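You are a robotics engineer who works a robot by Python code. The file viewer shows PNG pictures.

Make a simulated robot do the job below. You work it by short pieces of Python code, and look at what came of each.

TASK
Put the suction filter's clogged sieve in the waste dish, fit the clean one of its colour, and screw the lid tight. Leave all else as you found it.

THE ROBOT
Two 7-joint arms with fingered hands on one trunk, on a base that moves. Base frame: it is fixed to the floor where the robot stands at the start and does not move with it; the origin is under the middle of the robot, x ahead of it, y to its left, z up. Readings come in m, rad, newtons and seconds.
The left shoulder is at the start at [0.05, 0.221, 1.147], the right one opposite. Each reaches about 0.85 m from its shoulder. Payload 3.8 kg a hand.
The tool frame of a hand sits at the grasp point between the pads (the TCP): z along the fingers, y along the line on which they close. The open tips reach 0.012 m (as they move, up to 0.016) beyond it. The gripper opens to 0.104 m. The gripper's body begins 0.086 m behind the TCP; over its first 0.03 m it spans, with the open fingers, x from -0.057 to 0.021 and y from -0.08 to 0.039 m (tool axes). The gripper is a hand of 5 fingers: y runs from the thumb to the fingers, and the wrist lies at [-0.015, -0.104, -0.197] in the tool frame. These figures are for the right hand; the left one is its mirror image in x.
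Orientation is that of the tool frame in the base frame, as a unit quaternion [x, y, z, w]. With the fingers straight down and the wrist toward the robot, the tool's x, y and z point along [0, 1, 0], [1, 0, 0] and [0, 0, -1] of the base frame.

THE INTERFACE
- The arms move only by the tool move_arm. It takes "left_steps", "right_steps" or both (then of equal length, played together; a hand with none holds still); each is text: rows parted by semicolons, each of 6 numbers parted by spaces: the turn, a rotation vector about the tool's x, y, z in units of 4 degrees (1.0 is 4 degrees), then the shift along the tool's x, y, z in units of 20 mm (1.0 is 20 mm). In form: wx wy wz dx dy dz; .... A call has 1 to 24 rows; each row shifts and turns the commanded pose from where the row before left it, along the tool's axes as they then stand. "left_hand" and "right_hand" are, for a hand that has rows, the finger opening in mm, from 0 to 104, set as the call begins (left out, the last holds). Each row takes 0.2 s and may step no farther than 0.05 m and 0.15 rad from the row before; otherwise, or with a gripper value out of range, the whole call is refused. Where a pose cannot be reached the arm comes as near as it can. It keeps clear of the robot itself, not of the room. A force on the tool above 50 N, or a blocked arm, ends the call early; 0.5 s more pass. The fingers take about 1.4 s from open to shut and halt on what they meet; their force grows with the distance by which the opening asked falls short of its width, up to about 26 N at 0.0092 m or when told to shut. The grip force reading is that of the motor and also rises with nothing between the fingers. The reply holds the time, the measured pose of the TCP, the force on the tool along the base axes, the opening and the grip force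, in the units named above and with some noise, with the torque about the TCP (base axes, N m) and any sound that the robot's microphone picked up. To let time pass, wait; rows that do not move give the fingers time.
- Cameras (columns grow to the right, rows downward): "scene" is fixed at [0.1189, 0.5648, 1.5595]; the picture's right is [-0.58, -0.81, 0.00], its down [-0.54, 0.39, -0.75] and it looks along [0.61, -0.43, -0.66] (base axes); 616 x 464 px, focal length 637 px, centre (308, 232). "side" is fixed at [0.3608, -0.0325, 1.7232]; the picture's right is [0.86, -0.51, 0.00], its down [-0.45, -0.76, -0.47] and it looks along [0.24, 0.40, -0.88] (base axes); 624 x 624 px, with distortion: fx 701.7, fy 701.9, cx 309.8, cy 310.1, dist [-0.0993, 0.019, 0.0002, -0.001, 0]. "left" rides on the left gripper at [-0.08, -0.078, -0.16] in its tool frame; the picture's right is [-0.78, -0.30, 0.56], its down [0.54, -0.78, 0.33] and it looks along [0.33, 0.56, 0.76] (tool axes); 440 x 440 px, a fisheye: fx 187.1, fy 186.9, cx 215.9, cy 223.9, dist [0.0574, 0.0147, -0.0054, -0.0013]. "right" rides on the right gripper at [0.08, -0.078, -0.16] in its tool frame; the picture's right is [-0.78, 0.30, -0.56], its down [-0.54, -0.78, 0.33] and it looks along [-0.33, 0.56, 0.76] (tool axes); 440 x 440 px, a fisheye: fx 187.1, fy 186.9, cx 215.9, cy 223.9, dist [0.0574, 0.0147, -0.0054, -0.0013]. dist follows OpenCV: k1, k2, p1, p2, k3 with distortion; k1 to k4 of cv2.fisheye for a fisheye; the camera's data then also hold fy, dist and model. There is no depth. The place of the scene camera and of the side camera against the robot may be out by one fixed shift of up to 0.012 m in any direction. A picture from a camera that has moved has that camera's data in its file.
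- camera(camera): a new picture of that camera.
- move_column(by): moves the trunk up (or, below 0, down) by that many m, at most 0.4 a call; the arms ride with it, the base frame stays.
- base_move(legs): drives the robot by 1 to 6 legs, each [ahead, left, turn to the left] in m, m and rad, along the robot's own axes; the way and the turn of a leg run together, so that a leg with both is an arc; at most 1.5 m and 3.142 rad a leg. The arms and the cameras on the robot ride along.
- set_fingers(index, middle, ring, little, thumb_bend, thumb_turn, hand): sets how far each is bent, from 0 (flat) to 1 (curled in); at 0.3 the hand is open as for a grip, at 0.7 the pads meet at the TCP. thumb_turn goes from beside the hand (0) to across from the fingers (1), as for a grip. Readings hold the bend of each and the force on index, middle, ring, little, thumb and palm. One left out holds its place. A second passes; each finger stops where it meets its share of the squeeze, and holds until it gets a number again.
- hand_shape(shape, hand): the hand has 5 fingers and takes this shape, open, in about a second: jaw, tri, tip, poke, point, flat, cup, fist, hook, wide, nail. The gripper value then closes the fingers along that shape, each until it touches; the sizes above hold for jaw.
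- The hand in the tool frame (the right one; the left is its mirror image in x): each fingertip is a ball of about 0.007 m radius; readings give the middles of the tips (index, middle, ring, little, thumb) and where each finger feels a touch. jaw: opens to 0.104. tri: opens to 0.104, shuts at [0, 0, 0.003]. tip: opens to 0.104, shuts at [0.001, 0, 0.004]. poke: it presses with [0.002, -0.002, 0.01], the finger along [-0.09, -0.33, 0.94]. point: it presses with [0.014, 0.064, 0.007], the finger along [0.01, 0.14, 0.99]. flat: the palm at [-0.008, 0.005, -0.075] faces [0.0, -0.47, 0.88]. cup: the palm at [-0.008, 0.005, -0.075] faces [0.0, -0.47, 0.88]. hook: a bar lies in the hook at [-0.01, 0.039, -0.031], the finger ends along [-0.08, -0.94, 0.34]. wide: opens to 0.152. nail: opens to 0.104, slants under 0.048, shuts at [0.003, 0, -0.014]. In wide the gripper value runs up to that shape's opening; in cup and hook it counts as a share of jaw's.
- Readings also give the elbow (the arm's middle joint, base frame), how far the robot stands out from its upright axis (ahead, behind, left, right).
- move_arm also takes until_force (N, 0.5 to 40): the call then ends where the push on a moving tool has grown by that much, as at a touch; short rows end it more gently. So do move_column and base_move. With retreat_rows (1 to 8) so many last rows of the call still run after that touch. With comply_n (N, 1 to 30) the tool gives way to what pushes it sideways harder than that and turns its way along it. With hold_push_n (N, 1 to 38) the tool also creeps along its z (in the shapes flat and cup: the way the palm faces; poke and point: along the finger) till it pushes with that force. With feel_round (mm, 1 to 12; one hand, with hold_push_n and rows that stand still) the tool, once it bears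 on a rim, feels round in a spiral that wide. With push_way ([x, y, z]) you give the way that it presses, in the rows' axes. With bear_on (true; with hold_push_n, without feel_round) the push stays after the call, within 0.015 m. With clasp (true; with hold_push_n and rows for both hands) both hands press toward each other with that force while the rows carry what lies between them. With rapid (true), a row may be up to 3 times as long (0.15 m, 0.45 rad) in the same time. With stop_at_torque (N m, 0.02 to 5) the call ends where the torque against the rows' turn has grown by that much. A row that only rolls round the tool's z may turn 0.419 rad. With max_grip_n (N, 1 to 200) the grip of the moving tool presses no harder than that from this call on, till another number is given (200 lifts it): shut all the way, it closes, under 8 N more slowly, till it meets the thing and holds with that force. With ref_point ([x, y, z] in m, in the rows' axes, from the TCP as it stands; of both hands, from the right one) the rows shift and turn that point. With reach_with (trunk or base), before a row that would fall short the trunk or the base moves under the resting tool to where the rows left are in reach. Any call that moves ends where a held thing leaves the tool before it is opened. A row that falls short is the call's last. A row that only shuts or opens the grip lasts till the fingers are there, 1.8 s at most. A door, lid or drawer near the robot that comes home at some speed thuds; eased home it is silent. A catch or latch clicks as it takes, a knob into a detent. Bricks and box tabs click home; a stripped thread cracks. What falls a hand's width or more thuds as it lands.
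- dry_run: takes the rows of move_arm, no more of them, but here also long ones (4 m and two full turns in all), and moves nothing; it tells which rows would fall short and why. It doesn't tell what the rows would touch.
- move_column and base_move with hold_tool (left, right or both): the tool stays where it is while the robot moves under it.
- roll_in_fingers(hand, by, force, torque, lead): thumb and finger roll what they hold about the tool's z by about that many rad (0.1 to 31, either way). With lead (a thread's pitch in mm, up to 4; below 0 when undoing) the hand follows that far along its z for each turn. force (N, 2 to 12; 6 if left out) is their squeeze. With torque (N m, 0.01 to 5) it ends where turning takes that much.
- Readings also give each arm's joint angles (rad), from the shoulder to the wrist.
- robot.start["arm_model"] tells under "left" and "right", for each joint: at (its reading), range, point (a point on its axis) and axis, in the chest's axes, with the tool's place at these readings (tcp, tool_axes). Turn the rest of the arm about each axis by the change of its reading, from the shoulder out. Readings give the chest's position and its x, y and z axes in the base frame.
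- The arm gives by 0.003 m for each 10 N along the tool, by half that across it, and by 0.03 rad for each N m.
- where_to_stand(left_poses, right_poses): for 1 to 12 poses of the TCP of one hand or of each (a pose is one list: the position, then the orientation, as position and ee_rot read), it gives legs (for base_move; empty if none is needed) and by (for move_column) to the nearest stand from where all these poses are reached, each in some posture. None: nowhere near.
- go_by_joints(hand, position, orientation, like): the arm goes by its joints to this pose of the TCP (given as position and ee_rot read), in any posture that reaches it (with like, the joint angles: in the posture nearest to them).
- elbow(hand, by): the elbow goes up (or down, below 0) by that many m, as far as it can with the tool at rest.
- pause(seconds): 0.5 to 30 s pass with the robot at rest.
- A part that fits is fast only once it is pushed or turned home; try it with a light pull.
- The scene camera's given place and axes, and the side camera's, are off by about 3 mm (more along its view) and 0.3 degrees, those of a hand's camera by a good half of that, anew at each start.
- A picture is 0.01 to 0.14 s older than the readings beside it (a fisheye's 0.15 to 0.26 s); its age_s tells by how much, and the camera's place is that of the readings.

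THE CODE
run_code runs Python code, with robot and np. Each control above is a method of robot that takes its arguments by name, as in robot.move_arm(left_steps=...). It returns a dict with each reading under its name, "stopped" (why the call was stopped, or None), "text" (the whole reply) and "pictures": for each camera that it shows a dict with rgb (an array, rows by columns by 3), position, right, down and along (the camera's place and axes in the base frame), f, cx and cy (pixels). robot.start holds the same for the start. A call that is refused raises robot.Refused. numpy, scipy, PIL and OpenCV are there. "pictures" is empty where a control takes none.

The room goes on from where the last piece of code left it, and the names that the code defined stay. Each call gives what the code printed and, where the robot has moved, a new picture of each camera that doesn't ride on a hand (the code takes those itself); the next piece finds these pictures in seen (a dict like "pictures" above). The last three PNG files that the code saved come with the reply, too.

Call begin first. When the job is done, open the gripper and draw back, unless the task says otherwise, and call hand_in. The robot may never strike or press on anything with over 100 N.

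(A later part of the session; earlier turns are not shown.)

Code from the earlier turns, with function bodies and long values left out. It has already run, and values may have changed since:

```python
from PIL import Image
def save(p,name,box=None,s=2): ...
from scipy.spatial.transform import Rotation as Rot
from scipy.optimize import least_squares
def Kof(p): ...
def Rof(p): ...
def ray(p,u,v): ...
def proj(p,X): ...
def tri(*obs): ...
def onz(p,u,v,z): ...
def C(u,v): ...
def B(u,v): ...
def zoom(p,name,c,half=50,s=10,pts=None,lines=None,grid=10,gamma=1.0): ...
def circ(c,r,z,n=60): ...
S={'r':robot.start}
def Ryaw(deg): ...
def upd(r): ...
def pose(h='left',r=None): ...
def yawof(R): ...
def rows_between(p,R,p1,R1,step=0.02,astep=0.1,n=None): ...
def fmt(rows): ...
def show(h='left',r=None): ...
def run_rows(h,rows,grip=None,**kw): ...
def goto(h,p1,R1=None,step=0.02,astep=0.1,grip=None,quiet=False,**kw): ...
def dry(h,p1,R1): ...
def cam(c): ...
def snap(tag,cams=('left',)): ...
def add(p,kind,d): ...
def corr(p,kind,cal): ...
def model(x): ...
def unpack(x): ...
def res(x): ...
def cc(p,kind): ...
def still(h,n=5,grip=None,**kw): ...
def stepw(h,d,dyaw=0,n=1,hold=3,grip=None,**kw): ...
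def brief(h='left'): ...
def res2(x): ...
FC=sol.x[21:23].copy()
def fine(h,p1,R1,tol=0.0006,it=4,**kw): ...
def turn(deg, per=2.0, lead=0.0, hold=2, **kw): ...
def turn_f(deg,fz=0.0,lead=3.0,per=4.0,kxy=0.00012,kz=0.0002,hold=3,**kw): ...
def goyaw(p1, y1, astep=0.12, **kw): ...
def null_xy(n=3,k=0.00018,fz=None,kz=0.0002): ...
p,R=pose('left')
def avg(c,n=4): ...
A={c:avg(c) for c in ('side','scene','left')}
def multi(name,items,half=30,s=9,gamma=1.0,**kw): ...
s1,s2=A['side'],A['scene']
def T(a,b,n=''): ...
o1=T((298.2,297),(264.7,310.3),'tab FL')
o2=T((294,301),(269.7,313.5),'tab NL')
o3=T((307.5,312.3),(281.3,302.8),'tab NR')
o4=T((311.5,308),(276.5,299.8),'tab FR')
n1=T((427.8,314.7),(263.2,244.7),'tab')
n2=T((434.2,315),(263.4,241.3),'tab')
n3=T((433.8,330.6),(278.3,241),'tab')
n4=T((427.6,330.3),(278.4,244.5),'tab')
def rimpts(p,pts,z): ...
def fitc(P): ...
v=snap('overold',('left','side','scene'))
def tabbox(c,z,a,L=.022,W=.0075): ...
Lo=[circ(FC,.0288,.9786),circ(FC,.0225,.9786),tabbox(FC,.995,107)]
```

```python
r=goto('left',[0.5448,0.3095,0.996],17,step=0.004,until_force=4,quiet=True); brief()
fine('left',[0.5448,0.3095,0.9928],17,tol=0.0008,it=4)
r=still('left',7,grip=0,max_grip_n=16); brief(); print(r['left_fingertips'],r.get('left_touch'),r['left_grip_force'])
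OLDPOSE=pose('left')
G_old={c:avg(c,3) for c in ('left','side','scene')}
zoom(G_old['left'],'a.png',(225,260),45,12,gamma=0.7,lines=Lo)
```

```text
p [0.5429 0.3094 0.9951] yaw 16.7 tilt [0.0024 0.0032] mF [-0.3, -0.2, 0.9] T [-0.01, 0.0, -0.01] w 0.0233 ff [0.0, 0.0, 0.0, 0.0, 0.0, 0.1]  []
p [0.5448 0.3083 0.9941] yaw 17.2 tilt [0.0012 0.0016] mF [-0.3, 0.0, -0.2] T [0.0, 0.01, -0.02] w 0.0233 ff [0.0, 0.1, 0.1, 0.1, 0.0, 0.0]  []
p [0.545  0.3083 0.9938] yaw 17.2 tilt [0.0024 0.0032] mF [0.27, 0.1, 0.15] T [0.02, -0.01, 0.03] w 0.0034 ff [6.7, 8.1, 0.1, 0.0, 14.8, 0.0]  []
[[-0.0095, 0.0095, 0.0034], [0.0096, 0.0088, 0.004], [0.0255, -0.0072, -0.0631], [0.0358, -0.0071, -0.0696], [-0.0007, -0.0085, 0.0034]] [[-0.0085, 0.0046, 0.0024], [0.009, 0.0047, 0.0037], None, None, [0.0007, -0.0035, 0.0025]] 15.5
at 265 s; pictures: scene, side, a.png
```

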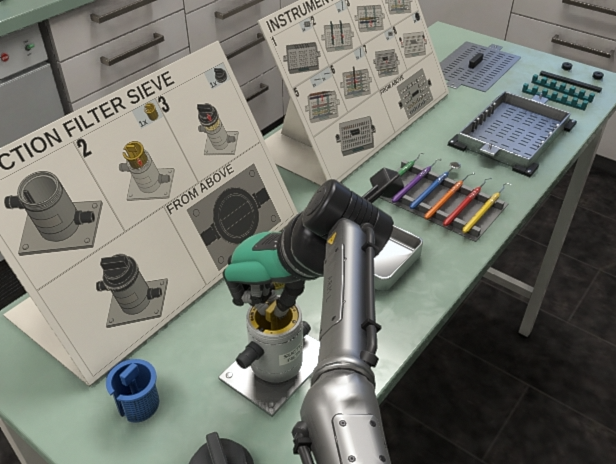

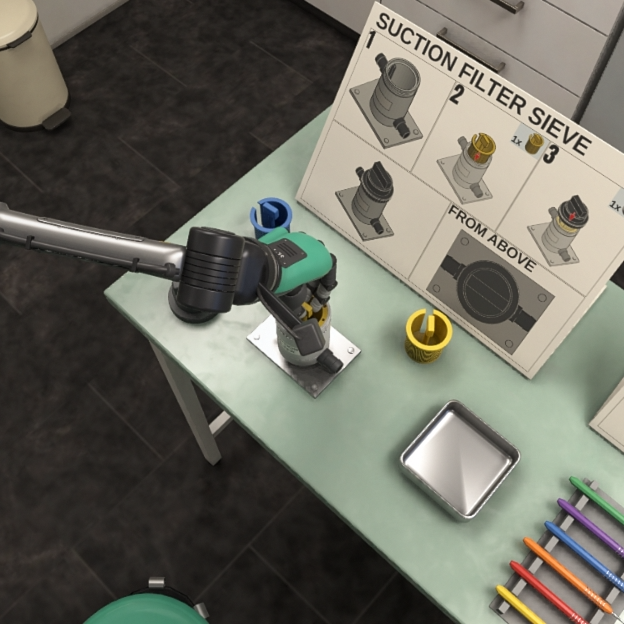

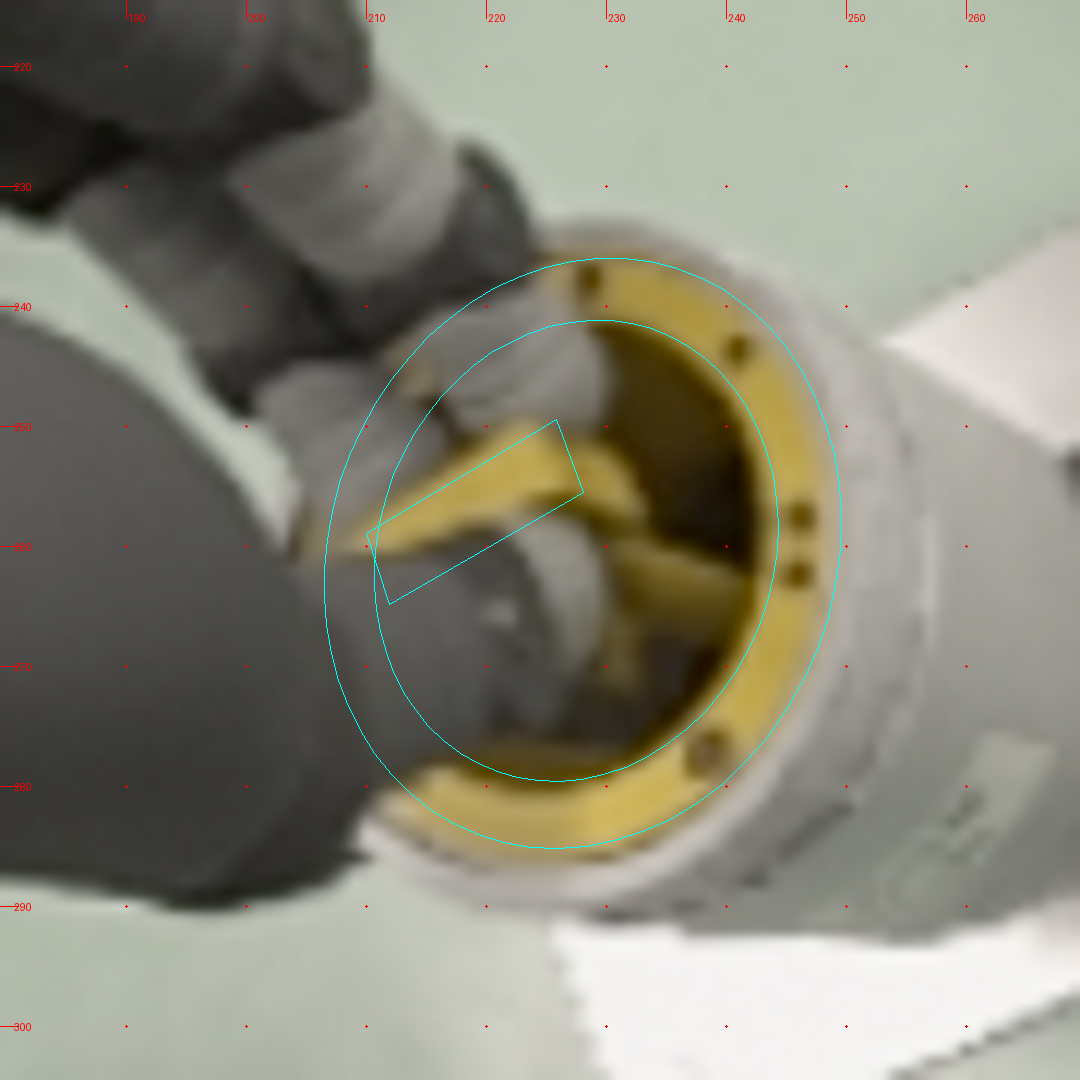

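```python
for dz in (0.002,0.002,0.003,0.005,0.008,0.01,0.01,0.01,0.01,0.015):
    r=stepw('left',[0,0,dz],n=max(1,int(dz/0.003)),hold=2,until_force=8); brief()
    if r['stopped'] or np.linalg.norm(r.get('left_mean force',r['left_force']))>7: break
print(r['left_fingertips'],r.get('left_touch'))
H_old={c:avg(c,2) for c in ('left','side','scene')}; HP_old=pose('left')
zoom(H_old['left'],'a.png',(235,260),55,10,gamma=0.7)
zoom(H_old['scene'],'b.png',(272,290),65,8,gamma=0.8)
```

```text
p [0.5445 0.3075 0.9959] yaw 17.2 tilt [0.0012 0.0016] mF [0.28, -0.45, -0.33] T [-0.02, 0.04, 0.01] w 0.0034 ff [7.0, 7.9, 0.1, 0.0, 14.7, 0.0]  []
p [0.544  0.3082 0.9991] yaw 17.2 tilt [0.0012 0.0016] mF [0.16, 0.5, -0.46] T [0.03, 0.0, -0.01] w 0.0034 ff [6.9, 8.0, 0.1, 0.1, 14.9, 0.1]  []
p [0.5448 0.3072 1.0011] yaw 17.2 tilt [0.0024 0.0032] mF [-0.26, 0.0, -0.46] T [0.0, 0.03, 0.0] w 0.0034 ff [7.0, 7.9, 0.1, 0.0, 14.9, 0.0]  []
p [0.5463 0.3088 1.0061] yaw 17.2 tilt [0.0012 0.0016] mF [-0.12, 0.06, 0.02] T [0.03, 0.0, 0.01] w 0.0034 ff [6.8, 8.4, 0.0, 0.0, 15.4, 0.0]  []
p [0.5454 0.3074 1.0147] yaw 17.2 tilt [0.0024 0.0032] mF [-0.51, 0.31, -0.37] T [0.0, 0.0, 0.01] w 0.0033 ff [6.6, 9.1, 0.0, 0.1, 15.7, 0.1]  []
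p [0.5449 0.3087 1.0226] yaw 17.2 tilt [0.0012 0.0016] mF [-0.37, 0.03, -0.51] T [0.03, 0.01, 0.01] w 0.0033 ff [6.5, 9.1, 0.1, 0.0, 15.6, 0.0]  []
p [0.5458 0.307  1.0356] yaw 17.2 tilt [0.0012 0.0016] mF [-0.01, 0.26, -0.47] T [0.0, -0.02, 0.02] w 0.0036 ff [7.1, 8.2, 0.0, 0.0, 15.2, 0.0]  []
p [0.5445 0.308  1.0436] yaw 17.2 tilt [0.0012 0.0016] mF [0.28, 0.04, -0.14] T [0.03, 0.0, 0.0] w 0.0036 ff [7.1, 8.0, 0.0, 0.1, 15.3, 0.0]  []
p [0.545  0.3083 1.0532] yaw 17.2 tilt [0.0012 0.0016] mF [-0.23, -0.27, -0.26] T [0.0, 0.0, 0.03] w 0.0041 ff [7.0, 8.1, 0.1, 0.0, 15.0, 0.1]  []
p [0.5447 0.3084 1.0673] yaw 17.2 tilt [0.0012 0.0016] mF [0.18, -0.18, -0.76] T [0.03, 0.01, -0.03] w 0.0041 ff [6.9, 8.1, 0.0, 0.0, 15.0, 0.0]  []
[[-0.0087, 0.009, 0.0031], [0.0081, 0.008, 0.0031], [0.0247, -0.0045, -0.066], [0.0375, -0.0057, -0.07], [-0.0008, -0.009, 0.0026]] [[-0.0091, 0.0048, 0.0034], [0.0083, 0.003, 0.0023], None, None, [-0.0013, -0.0046, 0.0031]]
at 276 s; pictures: scene, side, a.png, b.png
```

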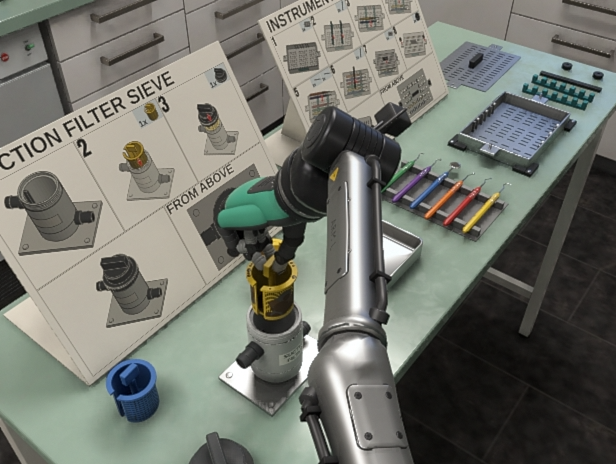

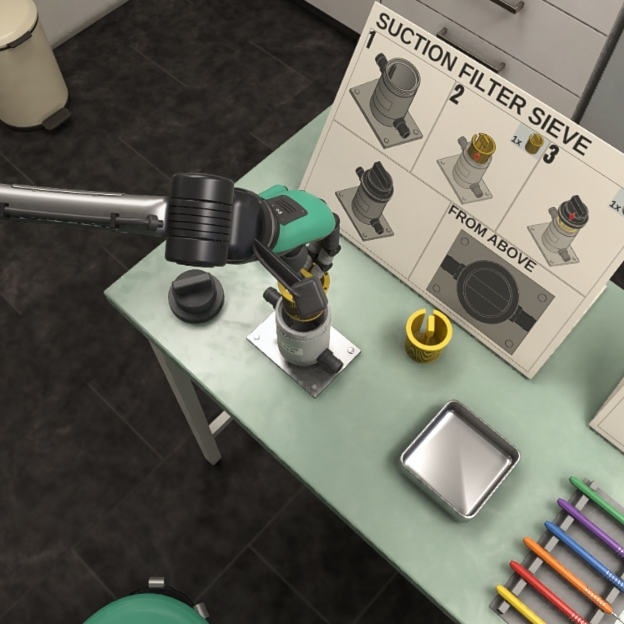

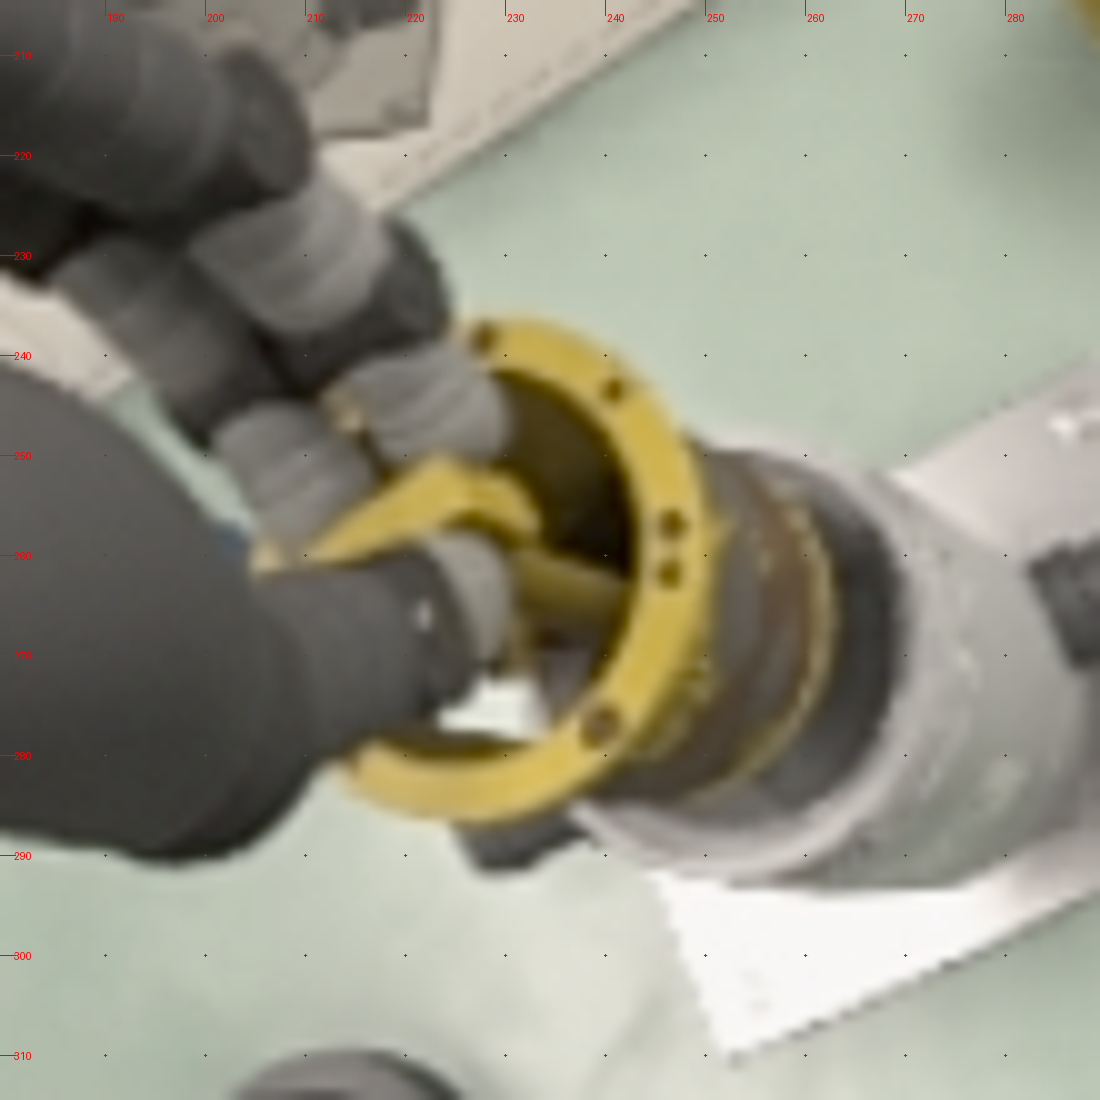

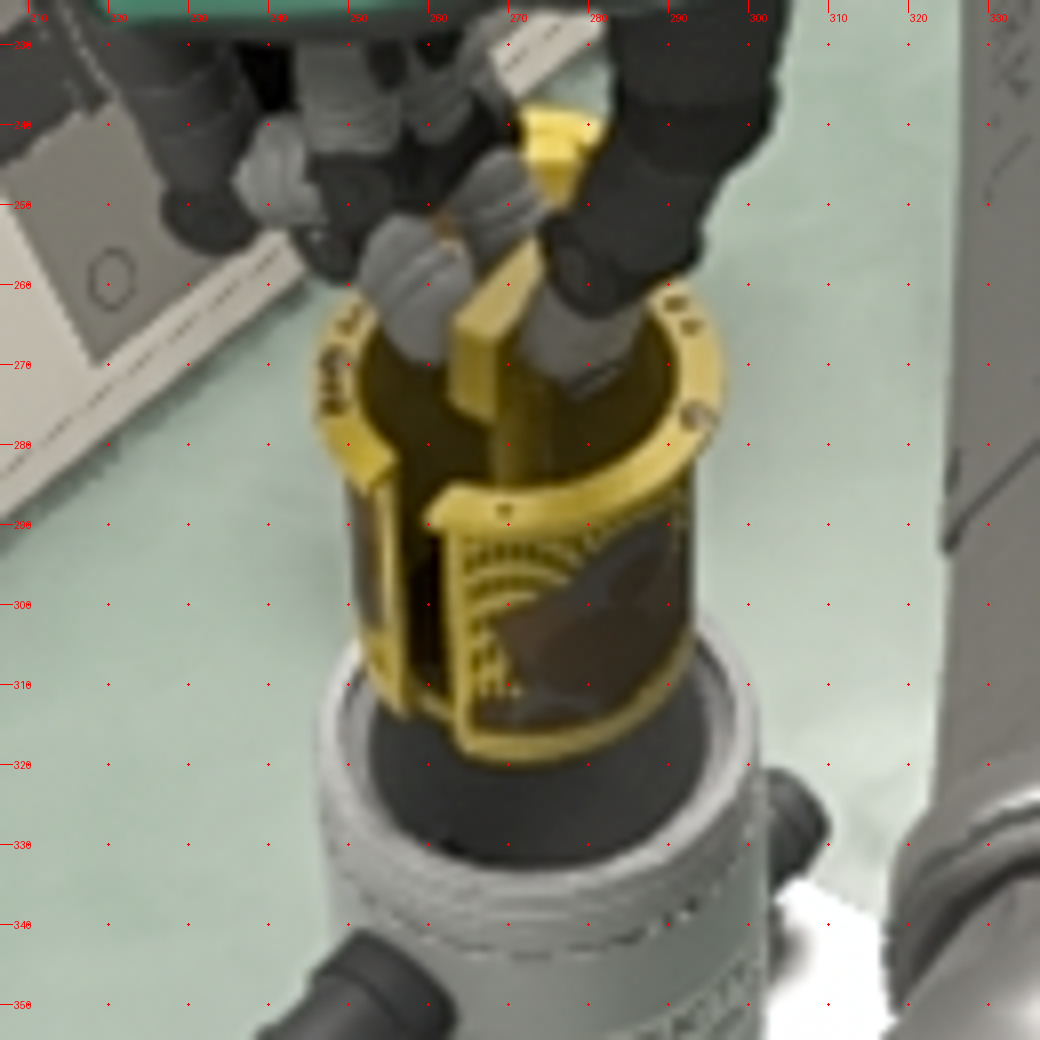

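```python
DISH=np.array([0.627,0.074])
dry('left',[DISH[0],DISH[1],0.953],0)
goto('left',[0.55,0.295,1.075],15,step=0.008,quiet=True)
goto('left',[DISH[0],DISH[1],1.05],0,step=0.015,quiet=True); brief()
goto('left',[DISH[0],DISH[1],0.995],0,step=0.01,quiet=True); brief(); print(S['r']['left_elbow'])
upd(robot.pause(seconds=0.5))
v=snap('overdish',('left','side','scene'))
zoom(cc(v['left'],'left'),'a.png',(245,260),68,8,gamma=0.8,lines=[circ(DISH,.024,.886)])
zoom(cc(v['side'],'side'),'b.png',(303,325),45,12,gamma=0.7)
```

```text
left hand would fall short: row 11, 12 (row 11: joint 1, 2 at its end (1 is at the shoulder); short by 0.005 m and 0.0 rad; another posture of the arm reaches the last pose; with reach_with the robot looks for a place from which the rows are in reach)
left fingertips at the last pose, as now bent (base frame): [[0.635, 0.064, 0.952], [0.634, 0.082, 0.952], [0.621, 0.098, 1.021], [0.62, 0.11, 1.025], [0.617, 0.072, 0.952]]
p [0.6187 0.0953 1.0541] yaw 1.5 tilt [ 0.     -0.0028] mF [0.3, 0.3, -0.1] T [0.02, 0.01, 0.01] w 0.0036 ff [6.3, 8.3, 0.1, 0.1, 14.6, 0.0]  []
p [0.62   0.0933 1.0442] yaw 0.8 tilt [ 0.0071 -0.007 ] mF [-0.4, 0.3, -0.6] T [0.0, -0.01, -0.01] w 0.0036 ff [6.3, 8.2, 0.0, 0.0, 14.5, 0.0]  []
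[0.2994, 0.3564, 1.2153]
at 281 s; pictures: scene, side, a.png, b.png
```

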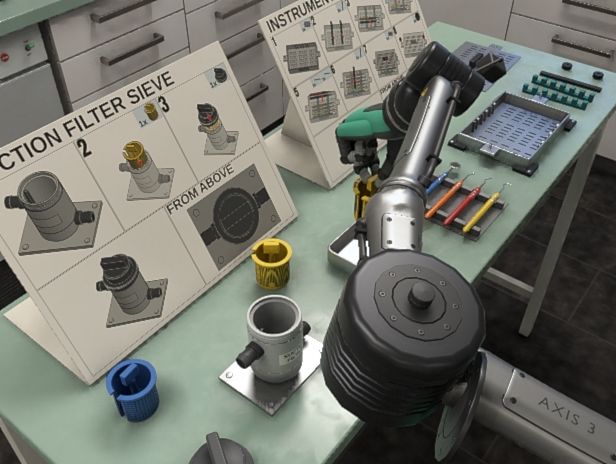

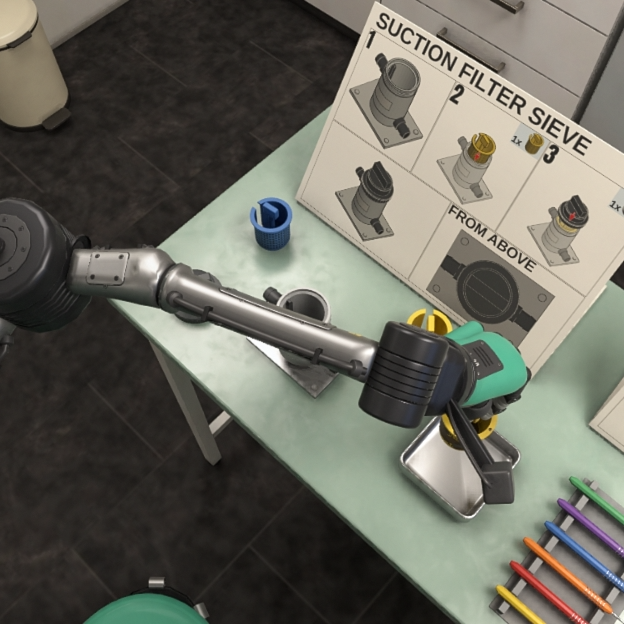

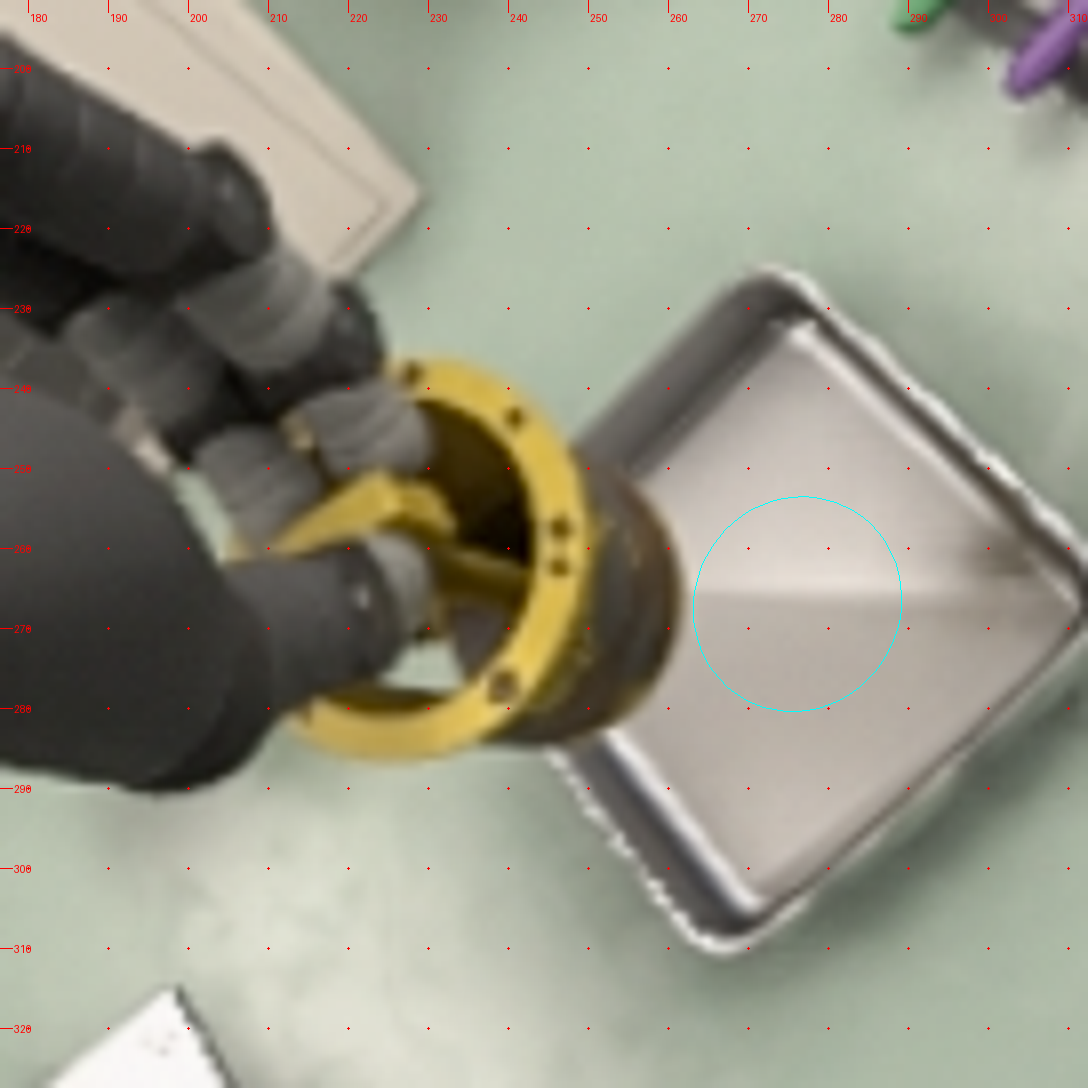

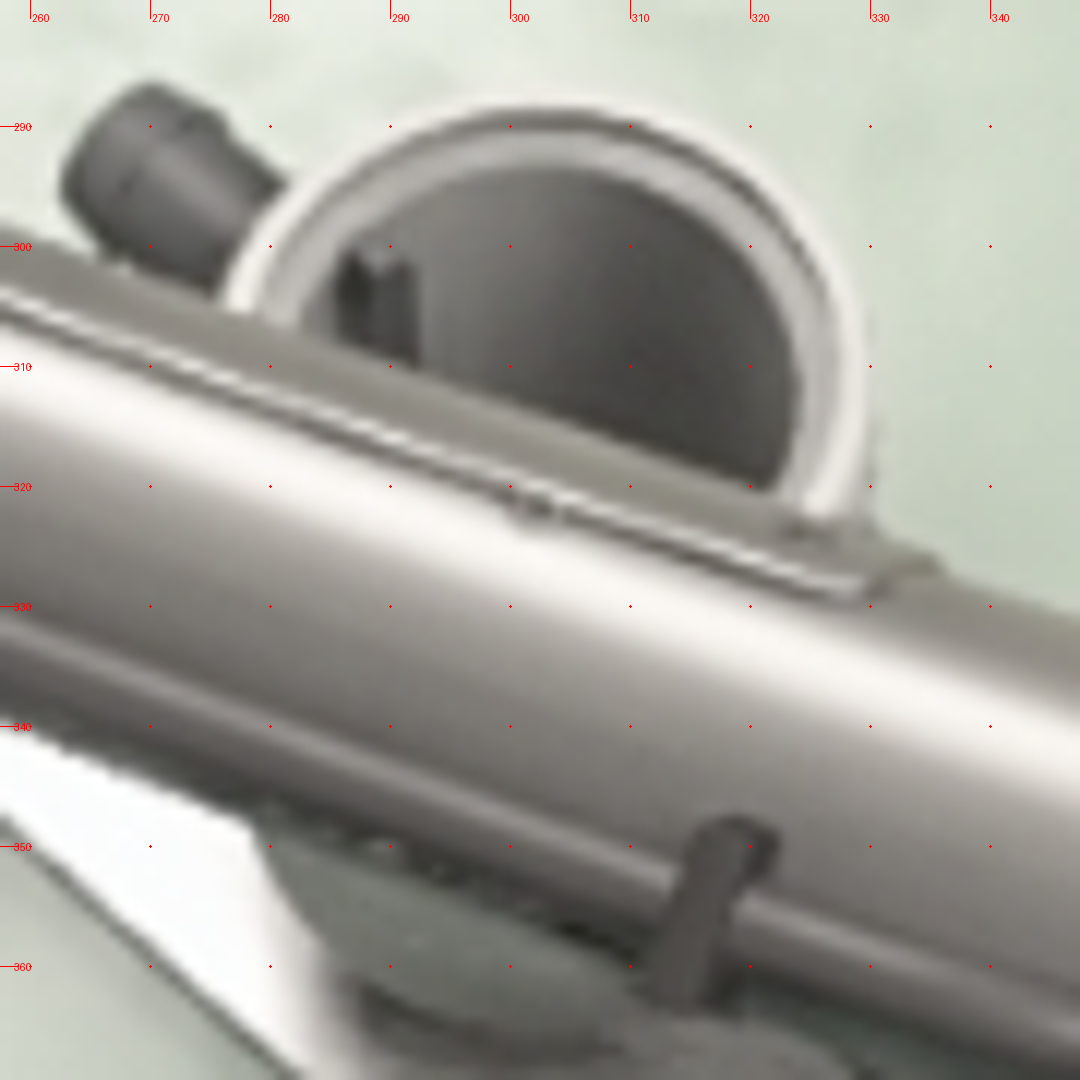

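```python
r=still('left',2); print(r['text'])
for y in (-25,-45,-60):
    print(y); dry('left',[DISH[0],DISH[1],0.953],y)
```

```text
t: 281.8
left_position: [0.6196, 0.0934, 1.0445]
left_ee_rot: [0.702, 0.712, 0.0, 0.005]
left_force: [-0.2, -0.1, 0.2]
left_mean force: [-0.17, 0.06, -0.22]
left_wrist_torque: [0.04, -0.02, -0.02]
left_width: 0.0036
left_grip_force: 16.2
left_shape: tri
left_bend: [0.7, 0.7, 1.0, 1.0, 0.7, 1.0]
left_finger forces: [6.3, 8.1, 0.0, 0.1, 14.5, 0.1]
left_fingertips: [[-0.0087, 0.009, 0.0031], [0.0081, 0.008, 0.0031], [0.0254, -0.0039, -0.0664], [0.0375, -0.0057, -0.07], [-0.0004, -0.0091, 0.0024]]
left_touch: [[-0.0088, 0.0054, 0.0029], [0.0073, 0.0032, 0.0022], -, -, [0.0002, -0.0041, 0.0025]]
left_joint angles: [-1.18, 2.557, 1.478, 1.541, 1.234, -1.262, 1.042]
left_elbow: [0.3008, 0.3588, 1.2179]
right_position: [0.3592, -0.201, 1.1611]
right_ee_rot: [0.707, 0.707, -0.001, -0.001]
right_force: [-0.4, -0.9, -1.2]
right_mean force: [0.73, -0.22, 0.03]
right_wrist_torque: [0.03, 0.01, -0.02]
right_width: 0.1034
right_grip_force: 0.0
right_shape: jaw
right_bend: [0.3, 0.3, 0.3, 0.3, 0.3, 0.97]
right_finger forces: [0.0, 0.0, 0.0, 0.1, 0.1, 0.0]
right_fingertips: [[0.0057, 0.0587, 0.0025], [-0.011, 0.0599, 0.0038], [-0.0283, 0.0589, 0.0], [-0.0435, 0.0573, -0.0188], [-0.0005, -0.0594, 0.0013]]
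right_joint angles: [2.154, 1.262, -1.223, 2.368, -1.497, 1.724, -2.042]
right_elbow: [0.1479, -0.4913, 1.2099]
left joints allow a turn about the tool's z of: [1.047, 0.0]
trunk travel left (down, up): [-0.228, 0.229]
robot x, y, heading: [0.0, -0.0013, -0.002]
stands out: [0.669, 0.316, 0.427, 0.559]
chest position: [0.0086, -0.0002, 1.159]
chest axes: [[0.9909, 0.0, -0.1343], [0.0, 1.0, 0.0], [0.1343, 0.0, 0.9909]]
-25
left hand would fall short: row 12 (row 12: joint 1, 2 at its end (1 is at the shoulder); short by 0.008 m and 0.035 rad; another posture of the arm reaches the last pose; with reach_with the robot looks for a place from which the rows are in reach)
left fingertips at the last pose, as now bent (base frame): [[0.631, 0.062, 0.95], [0.637, 0.079, 0.951], [0.633, 0.098, 1.02], [0.636, 0.11, 1.024], [0.618, 0.078, 0.951]]
-45
left hand would fall short: row 12 (row 12: joint 1, 2 at its end (1 is at the shoulder); short by 0.007 m and 0.052 rad; another posture of the arm reaches the last pose; with reach_with the robot looks for a place from which the rows are in reach)
left fingertips at the last pose, as now bent (base frame): [[0.626, 0.061, 0.95], [0.638, 0.075, 0.951], [0.641, 0.094, 1.02], [0.648, 0.104, 1.024], [0.62, 0.081, 0.951]]
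-60
left hand would fall short: row 11, 12 (row 11: joint 1, 2 at its end (1 is at the shoulder); short by 0.009 m and 0.087 rad; another posture of the arm reaches the last pose; with reach_with the robot looks for a place from which the rows are in reach)
left fingertips at the last pose, as now bent (base frame): [[0.623, 0.062, 0.951], [0.638, 0.072, 0.951], [0.646, 0.09, 1.02], [0.655, 0.097, 1.024], [0.622, 0.082, 0.951]]
at 282 s; pictures: scene, side
```

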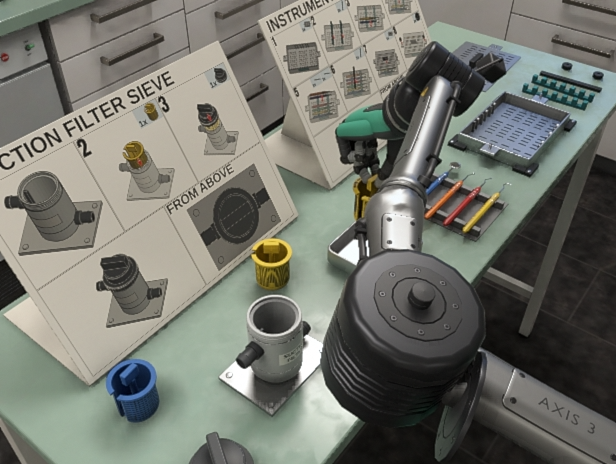

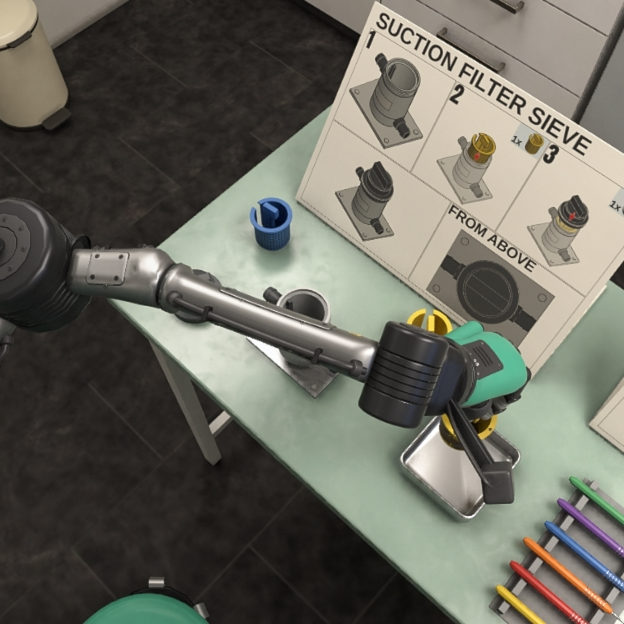

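```python
AM=robot.start['arm_model']['left']; RNG=np.array(AM['range'])
def fk(q,chest=None):
    cp,cR=chest or (np.array(S['r']['chest position']),np.array(S['r']['chest axes']).T)
    R=np.eye(3);t=np.zeros(3);pts=[]
    for i in range(7):
        a=np.array(AM['axis'][i]);a/=np.linalg.norm(a);o=np.array(AM['point'][i]); pts.append(cp+cR@(R@o+t))
        Ri=Rot.from_rotvec(a*(q[i]-AM['at'][i])).as_matrix(); t=t+R@(o-Ri@o); R=R@Ri
    return cp+cR@(R@np.array(AM['tcp'])+t),cR@R@np.array(AM['tool_axes']).T,pts
q=np.array(S['r']['left_joint angles']); print(fk(q)[:2],pose('left'))
def ik(p1,y,q0,dz=0):
    ch=(np.array(S['r']['chest position'])+[0,0,dz],np.array(S['r']['chest axes']).T)
    def f(q):
        p,R,_=fk(q,ch); m=np.minimum(q-RNG[:,0],RNG[:,1]-q)
        return np.r_[(p-p1)*100,Rot.from_matrix(R.T@Ryaw(y)).as_rotvec()*20,0.02*np.maximum(0,.5-m)]
    s=least_squares(f,np.clip(q0,RNG[:,0]+.01,RNG[:,1]-.01),bounds=(RNG[:,0],RNG[:,1])); p,R,pts=fk(s.x,ch)
    return s.x.round(2),np.linalg.norm(p-p1).round(4),np.minimum(s.x-RNG[:,0],RNG[:,1]-s.x).min().round(2),pts[3].round(2)
for dz in (0,-0.05,-0.1):
    for y in (15,0,-30):
        print(dz,y,ik(np.array([.627,.074,.953]),y,q,dz))
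print(robot.where_to_stand(left_poses=[[.627,.074,.953]+list(Rot.from_matrix(Ryaw(0)).as_quat())])['text'])
```

```text
(array([0.6191, 0.0928, 1.0452]), array([[-0.0149,  0.9998,  0.0066],
       [ 0.9999,  0.015 , -0.0067],
       [-0.0068,  0.0065, -0.9999]])) (array([0.6196, 0.0934, 1.0445]), array([[-0.0141,  0.9999,  0.0071],
       [ 0.9999,  0.0142, -0.007 ],
       [-0.0071,  0.007 , -0.9999]]))
0 15 (array([-1.15,  2.57,  1.2 ,  1.65,  1.11, -1.1 ,  1.49]), np.float64(0.0235), np.float64(0.0), array([0.3 , 0.36, 1.22]))
0 0 (array([-1.15,  2.57,  1.19,  1.61,  1.18, -0.97,  1.22]), np.float64(0.0133), np.float64(0.0), array([0.3 , 0.36, 1.22]))
0 -30 (array([-1.15,  2.57,  1.16,  1.47,  1.57, -0.73,  0.44]), np.float64(0.0023), np.float64(0.0), array([0.3 , 0.36, 1.22]))
-0.05 15 (array([-1.15,  2.57,  1.33,  1.62,  1.15, -1.22,  1.4 ]), np.float64(0.0192), np.float64(0.0), array([0.3 , 0.36, 1.17]))
-0.05 0 (array([-1.15,  2.57,  1.32,  1.58,  1.23, -1.1 ,  1.12]), np.float64(0.0093), np.float64(0.0), array([0.3 , 0.36, 1.17]))
-0.05 -30 (array([-1.12,  2.57,  1.25,  1.44,  1.63, -0.85,  0.38]), np.float64(0.0), np.float64(0.0), array([0.3 , 0.36, 1.18]))
-0.1 15 (array([-1.15,  2.57,  1.46,  1.59,  1.18, -1.32,  1.32]), np.float64(0.0186), np.float64(0.0), array([0.3 , 0.36, 1.12]))
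-0.1 0 (array([-1.15,  2.57,  1.45,  1.54,  1.26, -1.21,  1.04]), np.float64(0.009), np.float64(0.0), array([0.3 , 0.36, 1.12]))
-0.1 -30 (array([-1.1 ,  2.57,  1.37,  1.41,  1.65, -0.98,  0.34]), np.float64(0.0), np.float64(0.0), array([0.3 , 0.36, 1.13]))
legs: []
by: 0.0
at 282 s; pictures: scene, side
```

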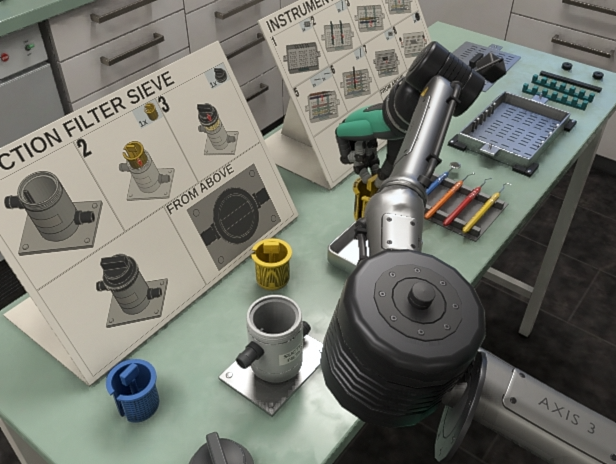

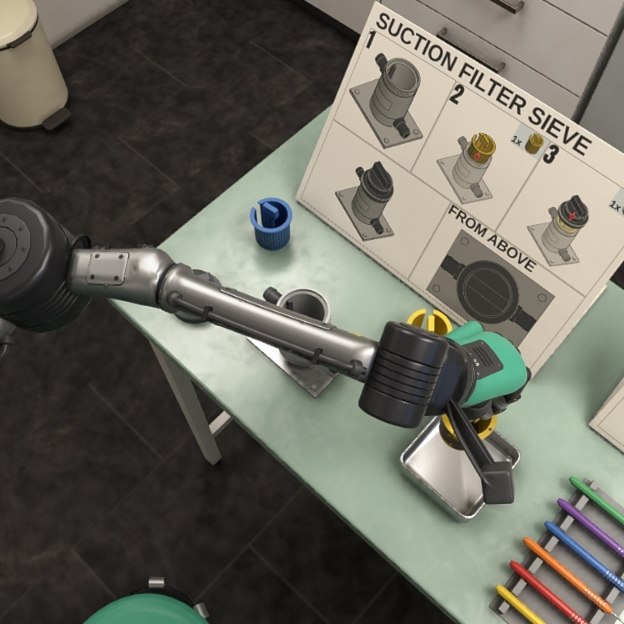

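```python
D2=np.array([0.621,0.085])
print(ik(np.array([*D2,.953]),-35,q))
r=goto('left',[0.615,0.105,1.04],-35,step=0.008,astep=0.06,quiet=True); brief()
dry('left',[D2[0],D2[1],0.953],-35)
r=goto('left',[D2[0],D2[1],0.995],-35,step=0.008,quiet=True); brief(); print(r['text'][:200],r['left_joint angles'],[k for k in r if k not in robot.start])
upd(robot.pause(seconds=0.5))
v=snap('overdish',('left','side','scene'))
zoom(cc(v['left'],'left'),'a.png',(255,260),68,8,gamma=0.8,lines=[circ(pose('left')[0],.024,.886)])
```

```text
(array([-1.08,  2.57,  1.05,  1.47,  1.76, -0.66,  0.25]), np.float64(0.0), np.float64(0.0), array([0.3 , 0.36, 1.23]))
p [0.6144 0.1047 1.0405] yaw -34.9 tilt [-0.0018 -0.0009] mF [1.3, 0.0, -0.5] T [-0.04, -0.04, -0.02] w 0.0036 ff [6.2, 8.2, 0.0, 0.0, 14.5, 0.0]  []
every row is in reach
left fingertips at the last pose, as now bent (base frame): [[0.623, 0.073, 0.95], [0.633, 0.088, 0.95], [0.632, 0.108, 1.019], [0.637, 0.119, 1.023], [0.614, 0.091, 0.95]]
p [0.6213 0.0846 0.9935] yaw -34.8 tilt [-0.0018 -0.0009] mF [0.0, -1.2, -0.4] T [0.04, 0.01, 0.0] w 0.0031 ff [6.0, 8.9, 0.0, 0.0, 15.0, 0.0]  []
t: 286.3
left_position: [0.6213, 0.0846, 0.9935]
left_ee_rot: [0.886, 0.463, -0.001, 0.0]
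left_force: [0.0, -1.2, -0.4]
left_wrist_torque: [0.04, 0.01, 0.0]
left_width: 0.0031
left_grip_force: 16.1
le [-1.065, 2.529, 1.189, 1.473, 1.737, -0.808, 0.244] ['left_touch', "left joints allow a turn about the tool's z of"]
at 287 s; pictures: scene, side, a.png
```

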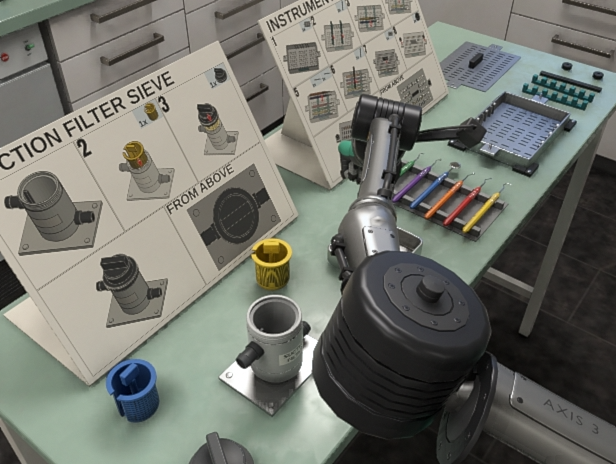

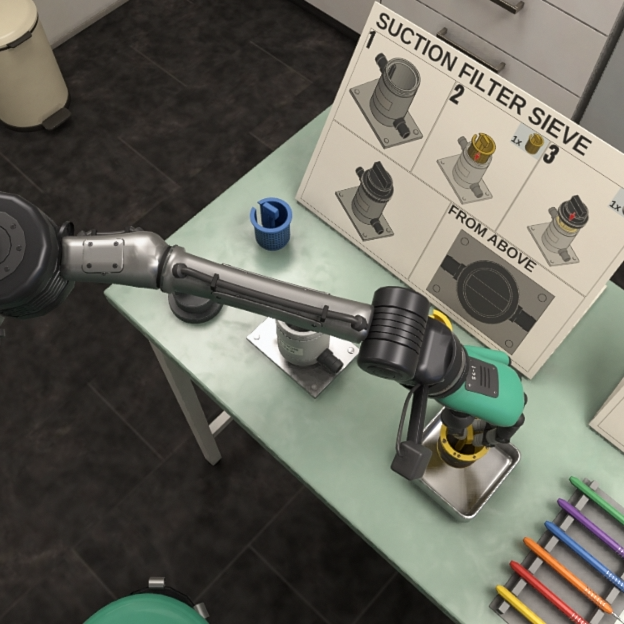

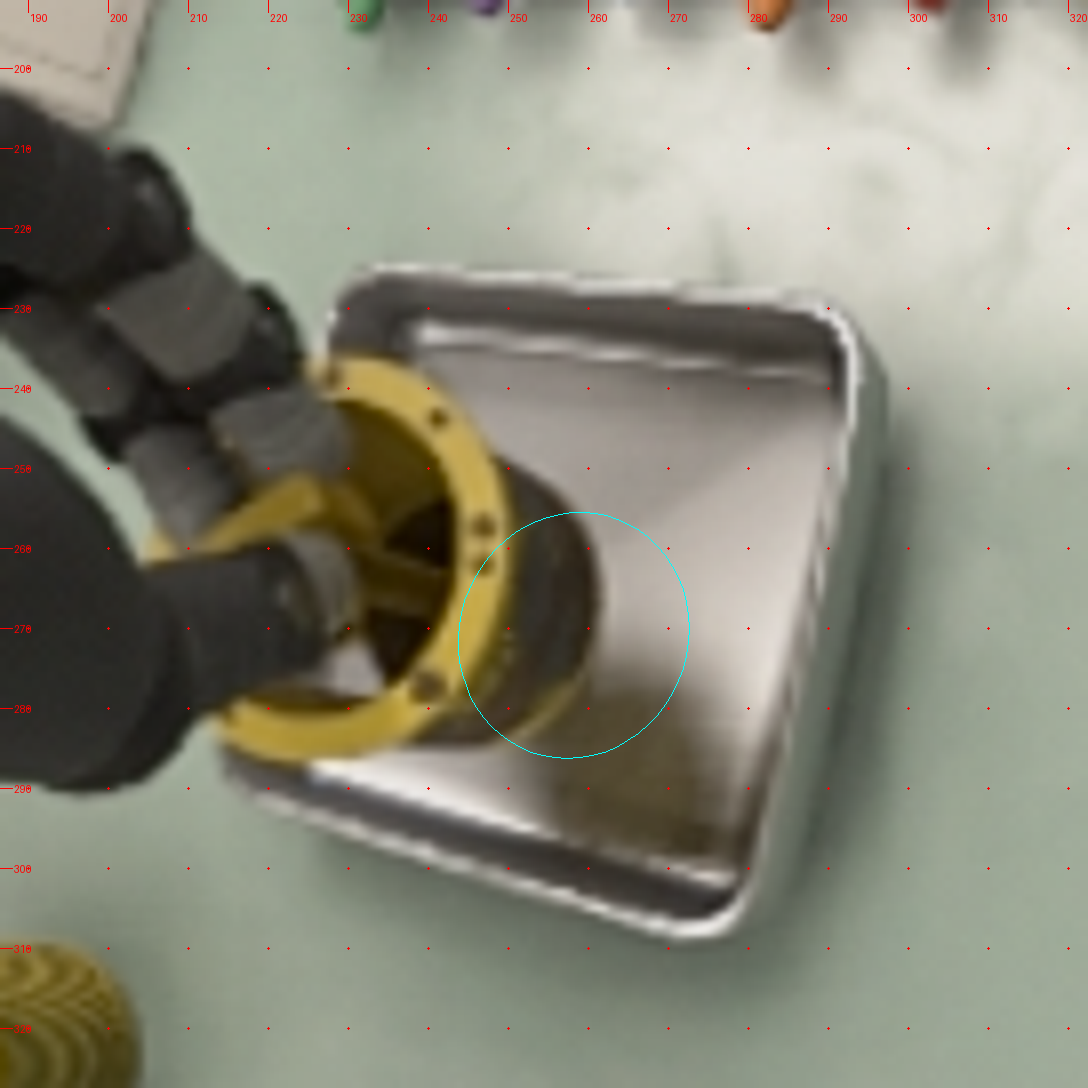

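```python
r=goto('left',[D2[0],D2[1],0.961],-35,step=0.005,until_force=3,quiet=True); brief()
for i in range(14):
    r=stepw('left',[0,0,-0.001],hold=3); brief()
    if r['left_mean force'][2]>0.7: break
```

```text
p [0.6206 0.0852 0.9622] yaw -35.2 tilt [0. 0.] mF [-0.9, 0.4, 0.4] T [0.01, -0.02, 0.0] w 0.0031 ff [6.0, 9.0, 0.1, 0.1, 15.0, 0.0]  []
p [0.6201 0.0854 0.9623] yaw -35.2 tilt [0. 0.] mF [-0.05, 0.29, -0.44] T [0.01, -0.02, 0.01] w 0.0031 ff [5.9, 8.9, 0.0, 0.0, 15.0, 0.0]  []
p [0.6192 0.0859 0.9605] yaw -35.2 tilt [0. 0.] mF [-0.3, -0.02, -0.06] T [-0.01, -0.03, -0.03] w 0.0031 ff [6.1, 9.0, 0.0, 0.0, 15.0, 0.0]  []
p [0.6196 0.0853 0.9603] yaw -35.2 tilt [0. 0.] mF [-0.06, 0.09, -0.72] T [-0.02, 0.0, 0.05] w 0.0031 ff [6.1, 9.0, 0.0, 0.1, 15.0, 0.0]  []
p [0.6209 0.0867 0.9601] yaw -35.2 tilt [0. 0.] mF [0.05, -0.1, -0.44] T [0.0, 0.04, 0.02] w 0.0031 ff [6.0, 9.0, 0.0, 0.0, 15.0, 0.1]  []
p [0.6193 0.0854 0.9579] yaw -35.2 tilt [0. 0.] mF [0.07, 0.15, -0.33] T [-0.02, -0.01, -0.04] w 0.0031 ff [6.0, 9.0, 0.0, 0.0, 15.0, 0.0]  []
p [0.6198 0.0857 0.9567] yaw -35.2 tilt [0. 0.] mF [-0.05, -0.22, -0.46] T [0.0, -0.02, 0.03] w 0.0031 ff [6.0, 9.0, 0.0, 0.0, 15.0, 0.1]  []
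p [0.6194 0.0859 0.9555] yaw -35.2 tilt [0. 0.] mF [0.2, 0.19, -0.69] T [-0.01, 0.02, -0.02] w 0.0031 ff [6.0, 9.0, 0.0, 0.1, 15.0, 0.1]  []
p [0.6203 0.0859 0.9549] yaw -35.2 tilt [0. 0.] mF [0.45, 0.19, 0.23] T [0.01, 0.04, 0.03] w 0.0031 ff [6.1, 9.1, 0.1, 0.0, 15.1, 0.1]  []
p [0.6206 0.0859 0.9545] yaw -35.2 tilt [0. 0.] mF [0.65, 0.13, 2.18] T [-0.02, -0.01, 0.0] w 0.0031 ff [6.4, 9.4, 0.1, 0.0, 15.4, 0.0]  []
at 297 s; pictures: scene, side
```

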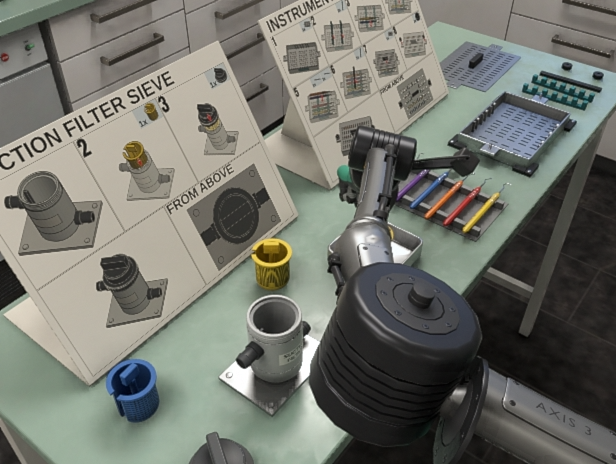

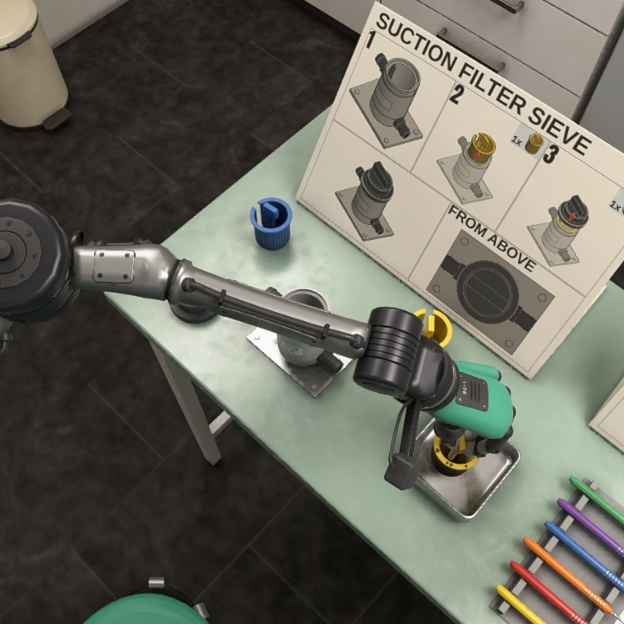

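```python
stepw('left',[0,0,0.0005],hold=1)
still('left',5,grip=22); brief()
p,R=pose('left'); goto('left',p+[0,0,0.025],R,step=0.005,quiet=True); goto('left',[0.621,0.10,1.02],-35,step=0.01,quiet=True); brief()
NEW=np.array([0.6812,0.2271])
print(ik(np.array([*NEW,.95]),-36,np.array(S['r']['left_joint angles'])))
dry('left',[*NEW,0.95],-36)
goto('left',[0.64,0.2,1.02],-36,step=0.015,quiet=True); brief()
upd(robot.pause(seconds=0.5))
v=snap('nearnew',('left','side','scene'))
Ln=[circ(NEW,.0288,.9355),circ(NEW,.0225,.9355),tabbox(NEW,.952,54.3)]
zoom(cc(v['left'],'left'),'a.png',(250,240),68,8,gamma=0.8,lines=Ln)
zoom(cc(v['side'],'side'),'b.png',(460,450),68,8,gamma=0.8)
```

```text
p [0.6204 0.0861 0.9543] yaw -35.2 tilt [0. 0.] mF [0.22, 0.02, 0.65] T [0.03, 0.0, -0.01] w 0.023 ff [0.1, 0.0, 0.0, 0.0, 0.1, 0.0]  []
p [0.6212 0.101  1.0188] yaw -35.2 tilt [0. 0.] mF [-0.3, 0.5, 0.4] T [0.03, -0.03, -0.01] w 0.023 ff [0.0, 0.0, 0.0, 0.0, 0.0, 0.0]  []
(array([-1.05,  2.53,  0.85,  1.1 ,  2.39, -0.71, -0.5 ]), np.float64(0.0), np.float64(0.04), array([0.29, 0.37, 1.22]))
every row is in reach
left fingertips at the last pose, as now bent (base frame): [[0.689, 0.208, 0.948], [0.699, 0.222, 0.947], [0.689, 0.25, 1.007], [0.694, 0.26, 1.014], [0.664, 0.237, 0.948]]
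p [0.6383 0.1995 1.0195] yaw -35.7 tilt [-0.0009 -0.0027] mF [0.4, -0.1, 0.1] T [0.02, -0.02, -0.01] w 0.023 ff [0.1, 0.0, 0.0, 0.0, 0.0, 0.1]  []
at 305 s; pictures: scene, side, a.png, b.png
```

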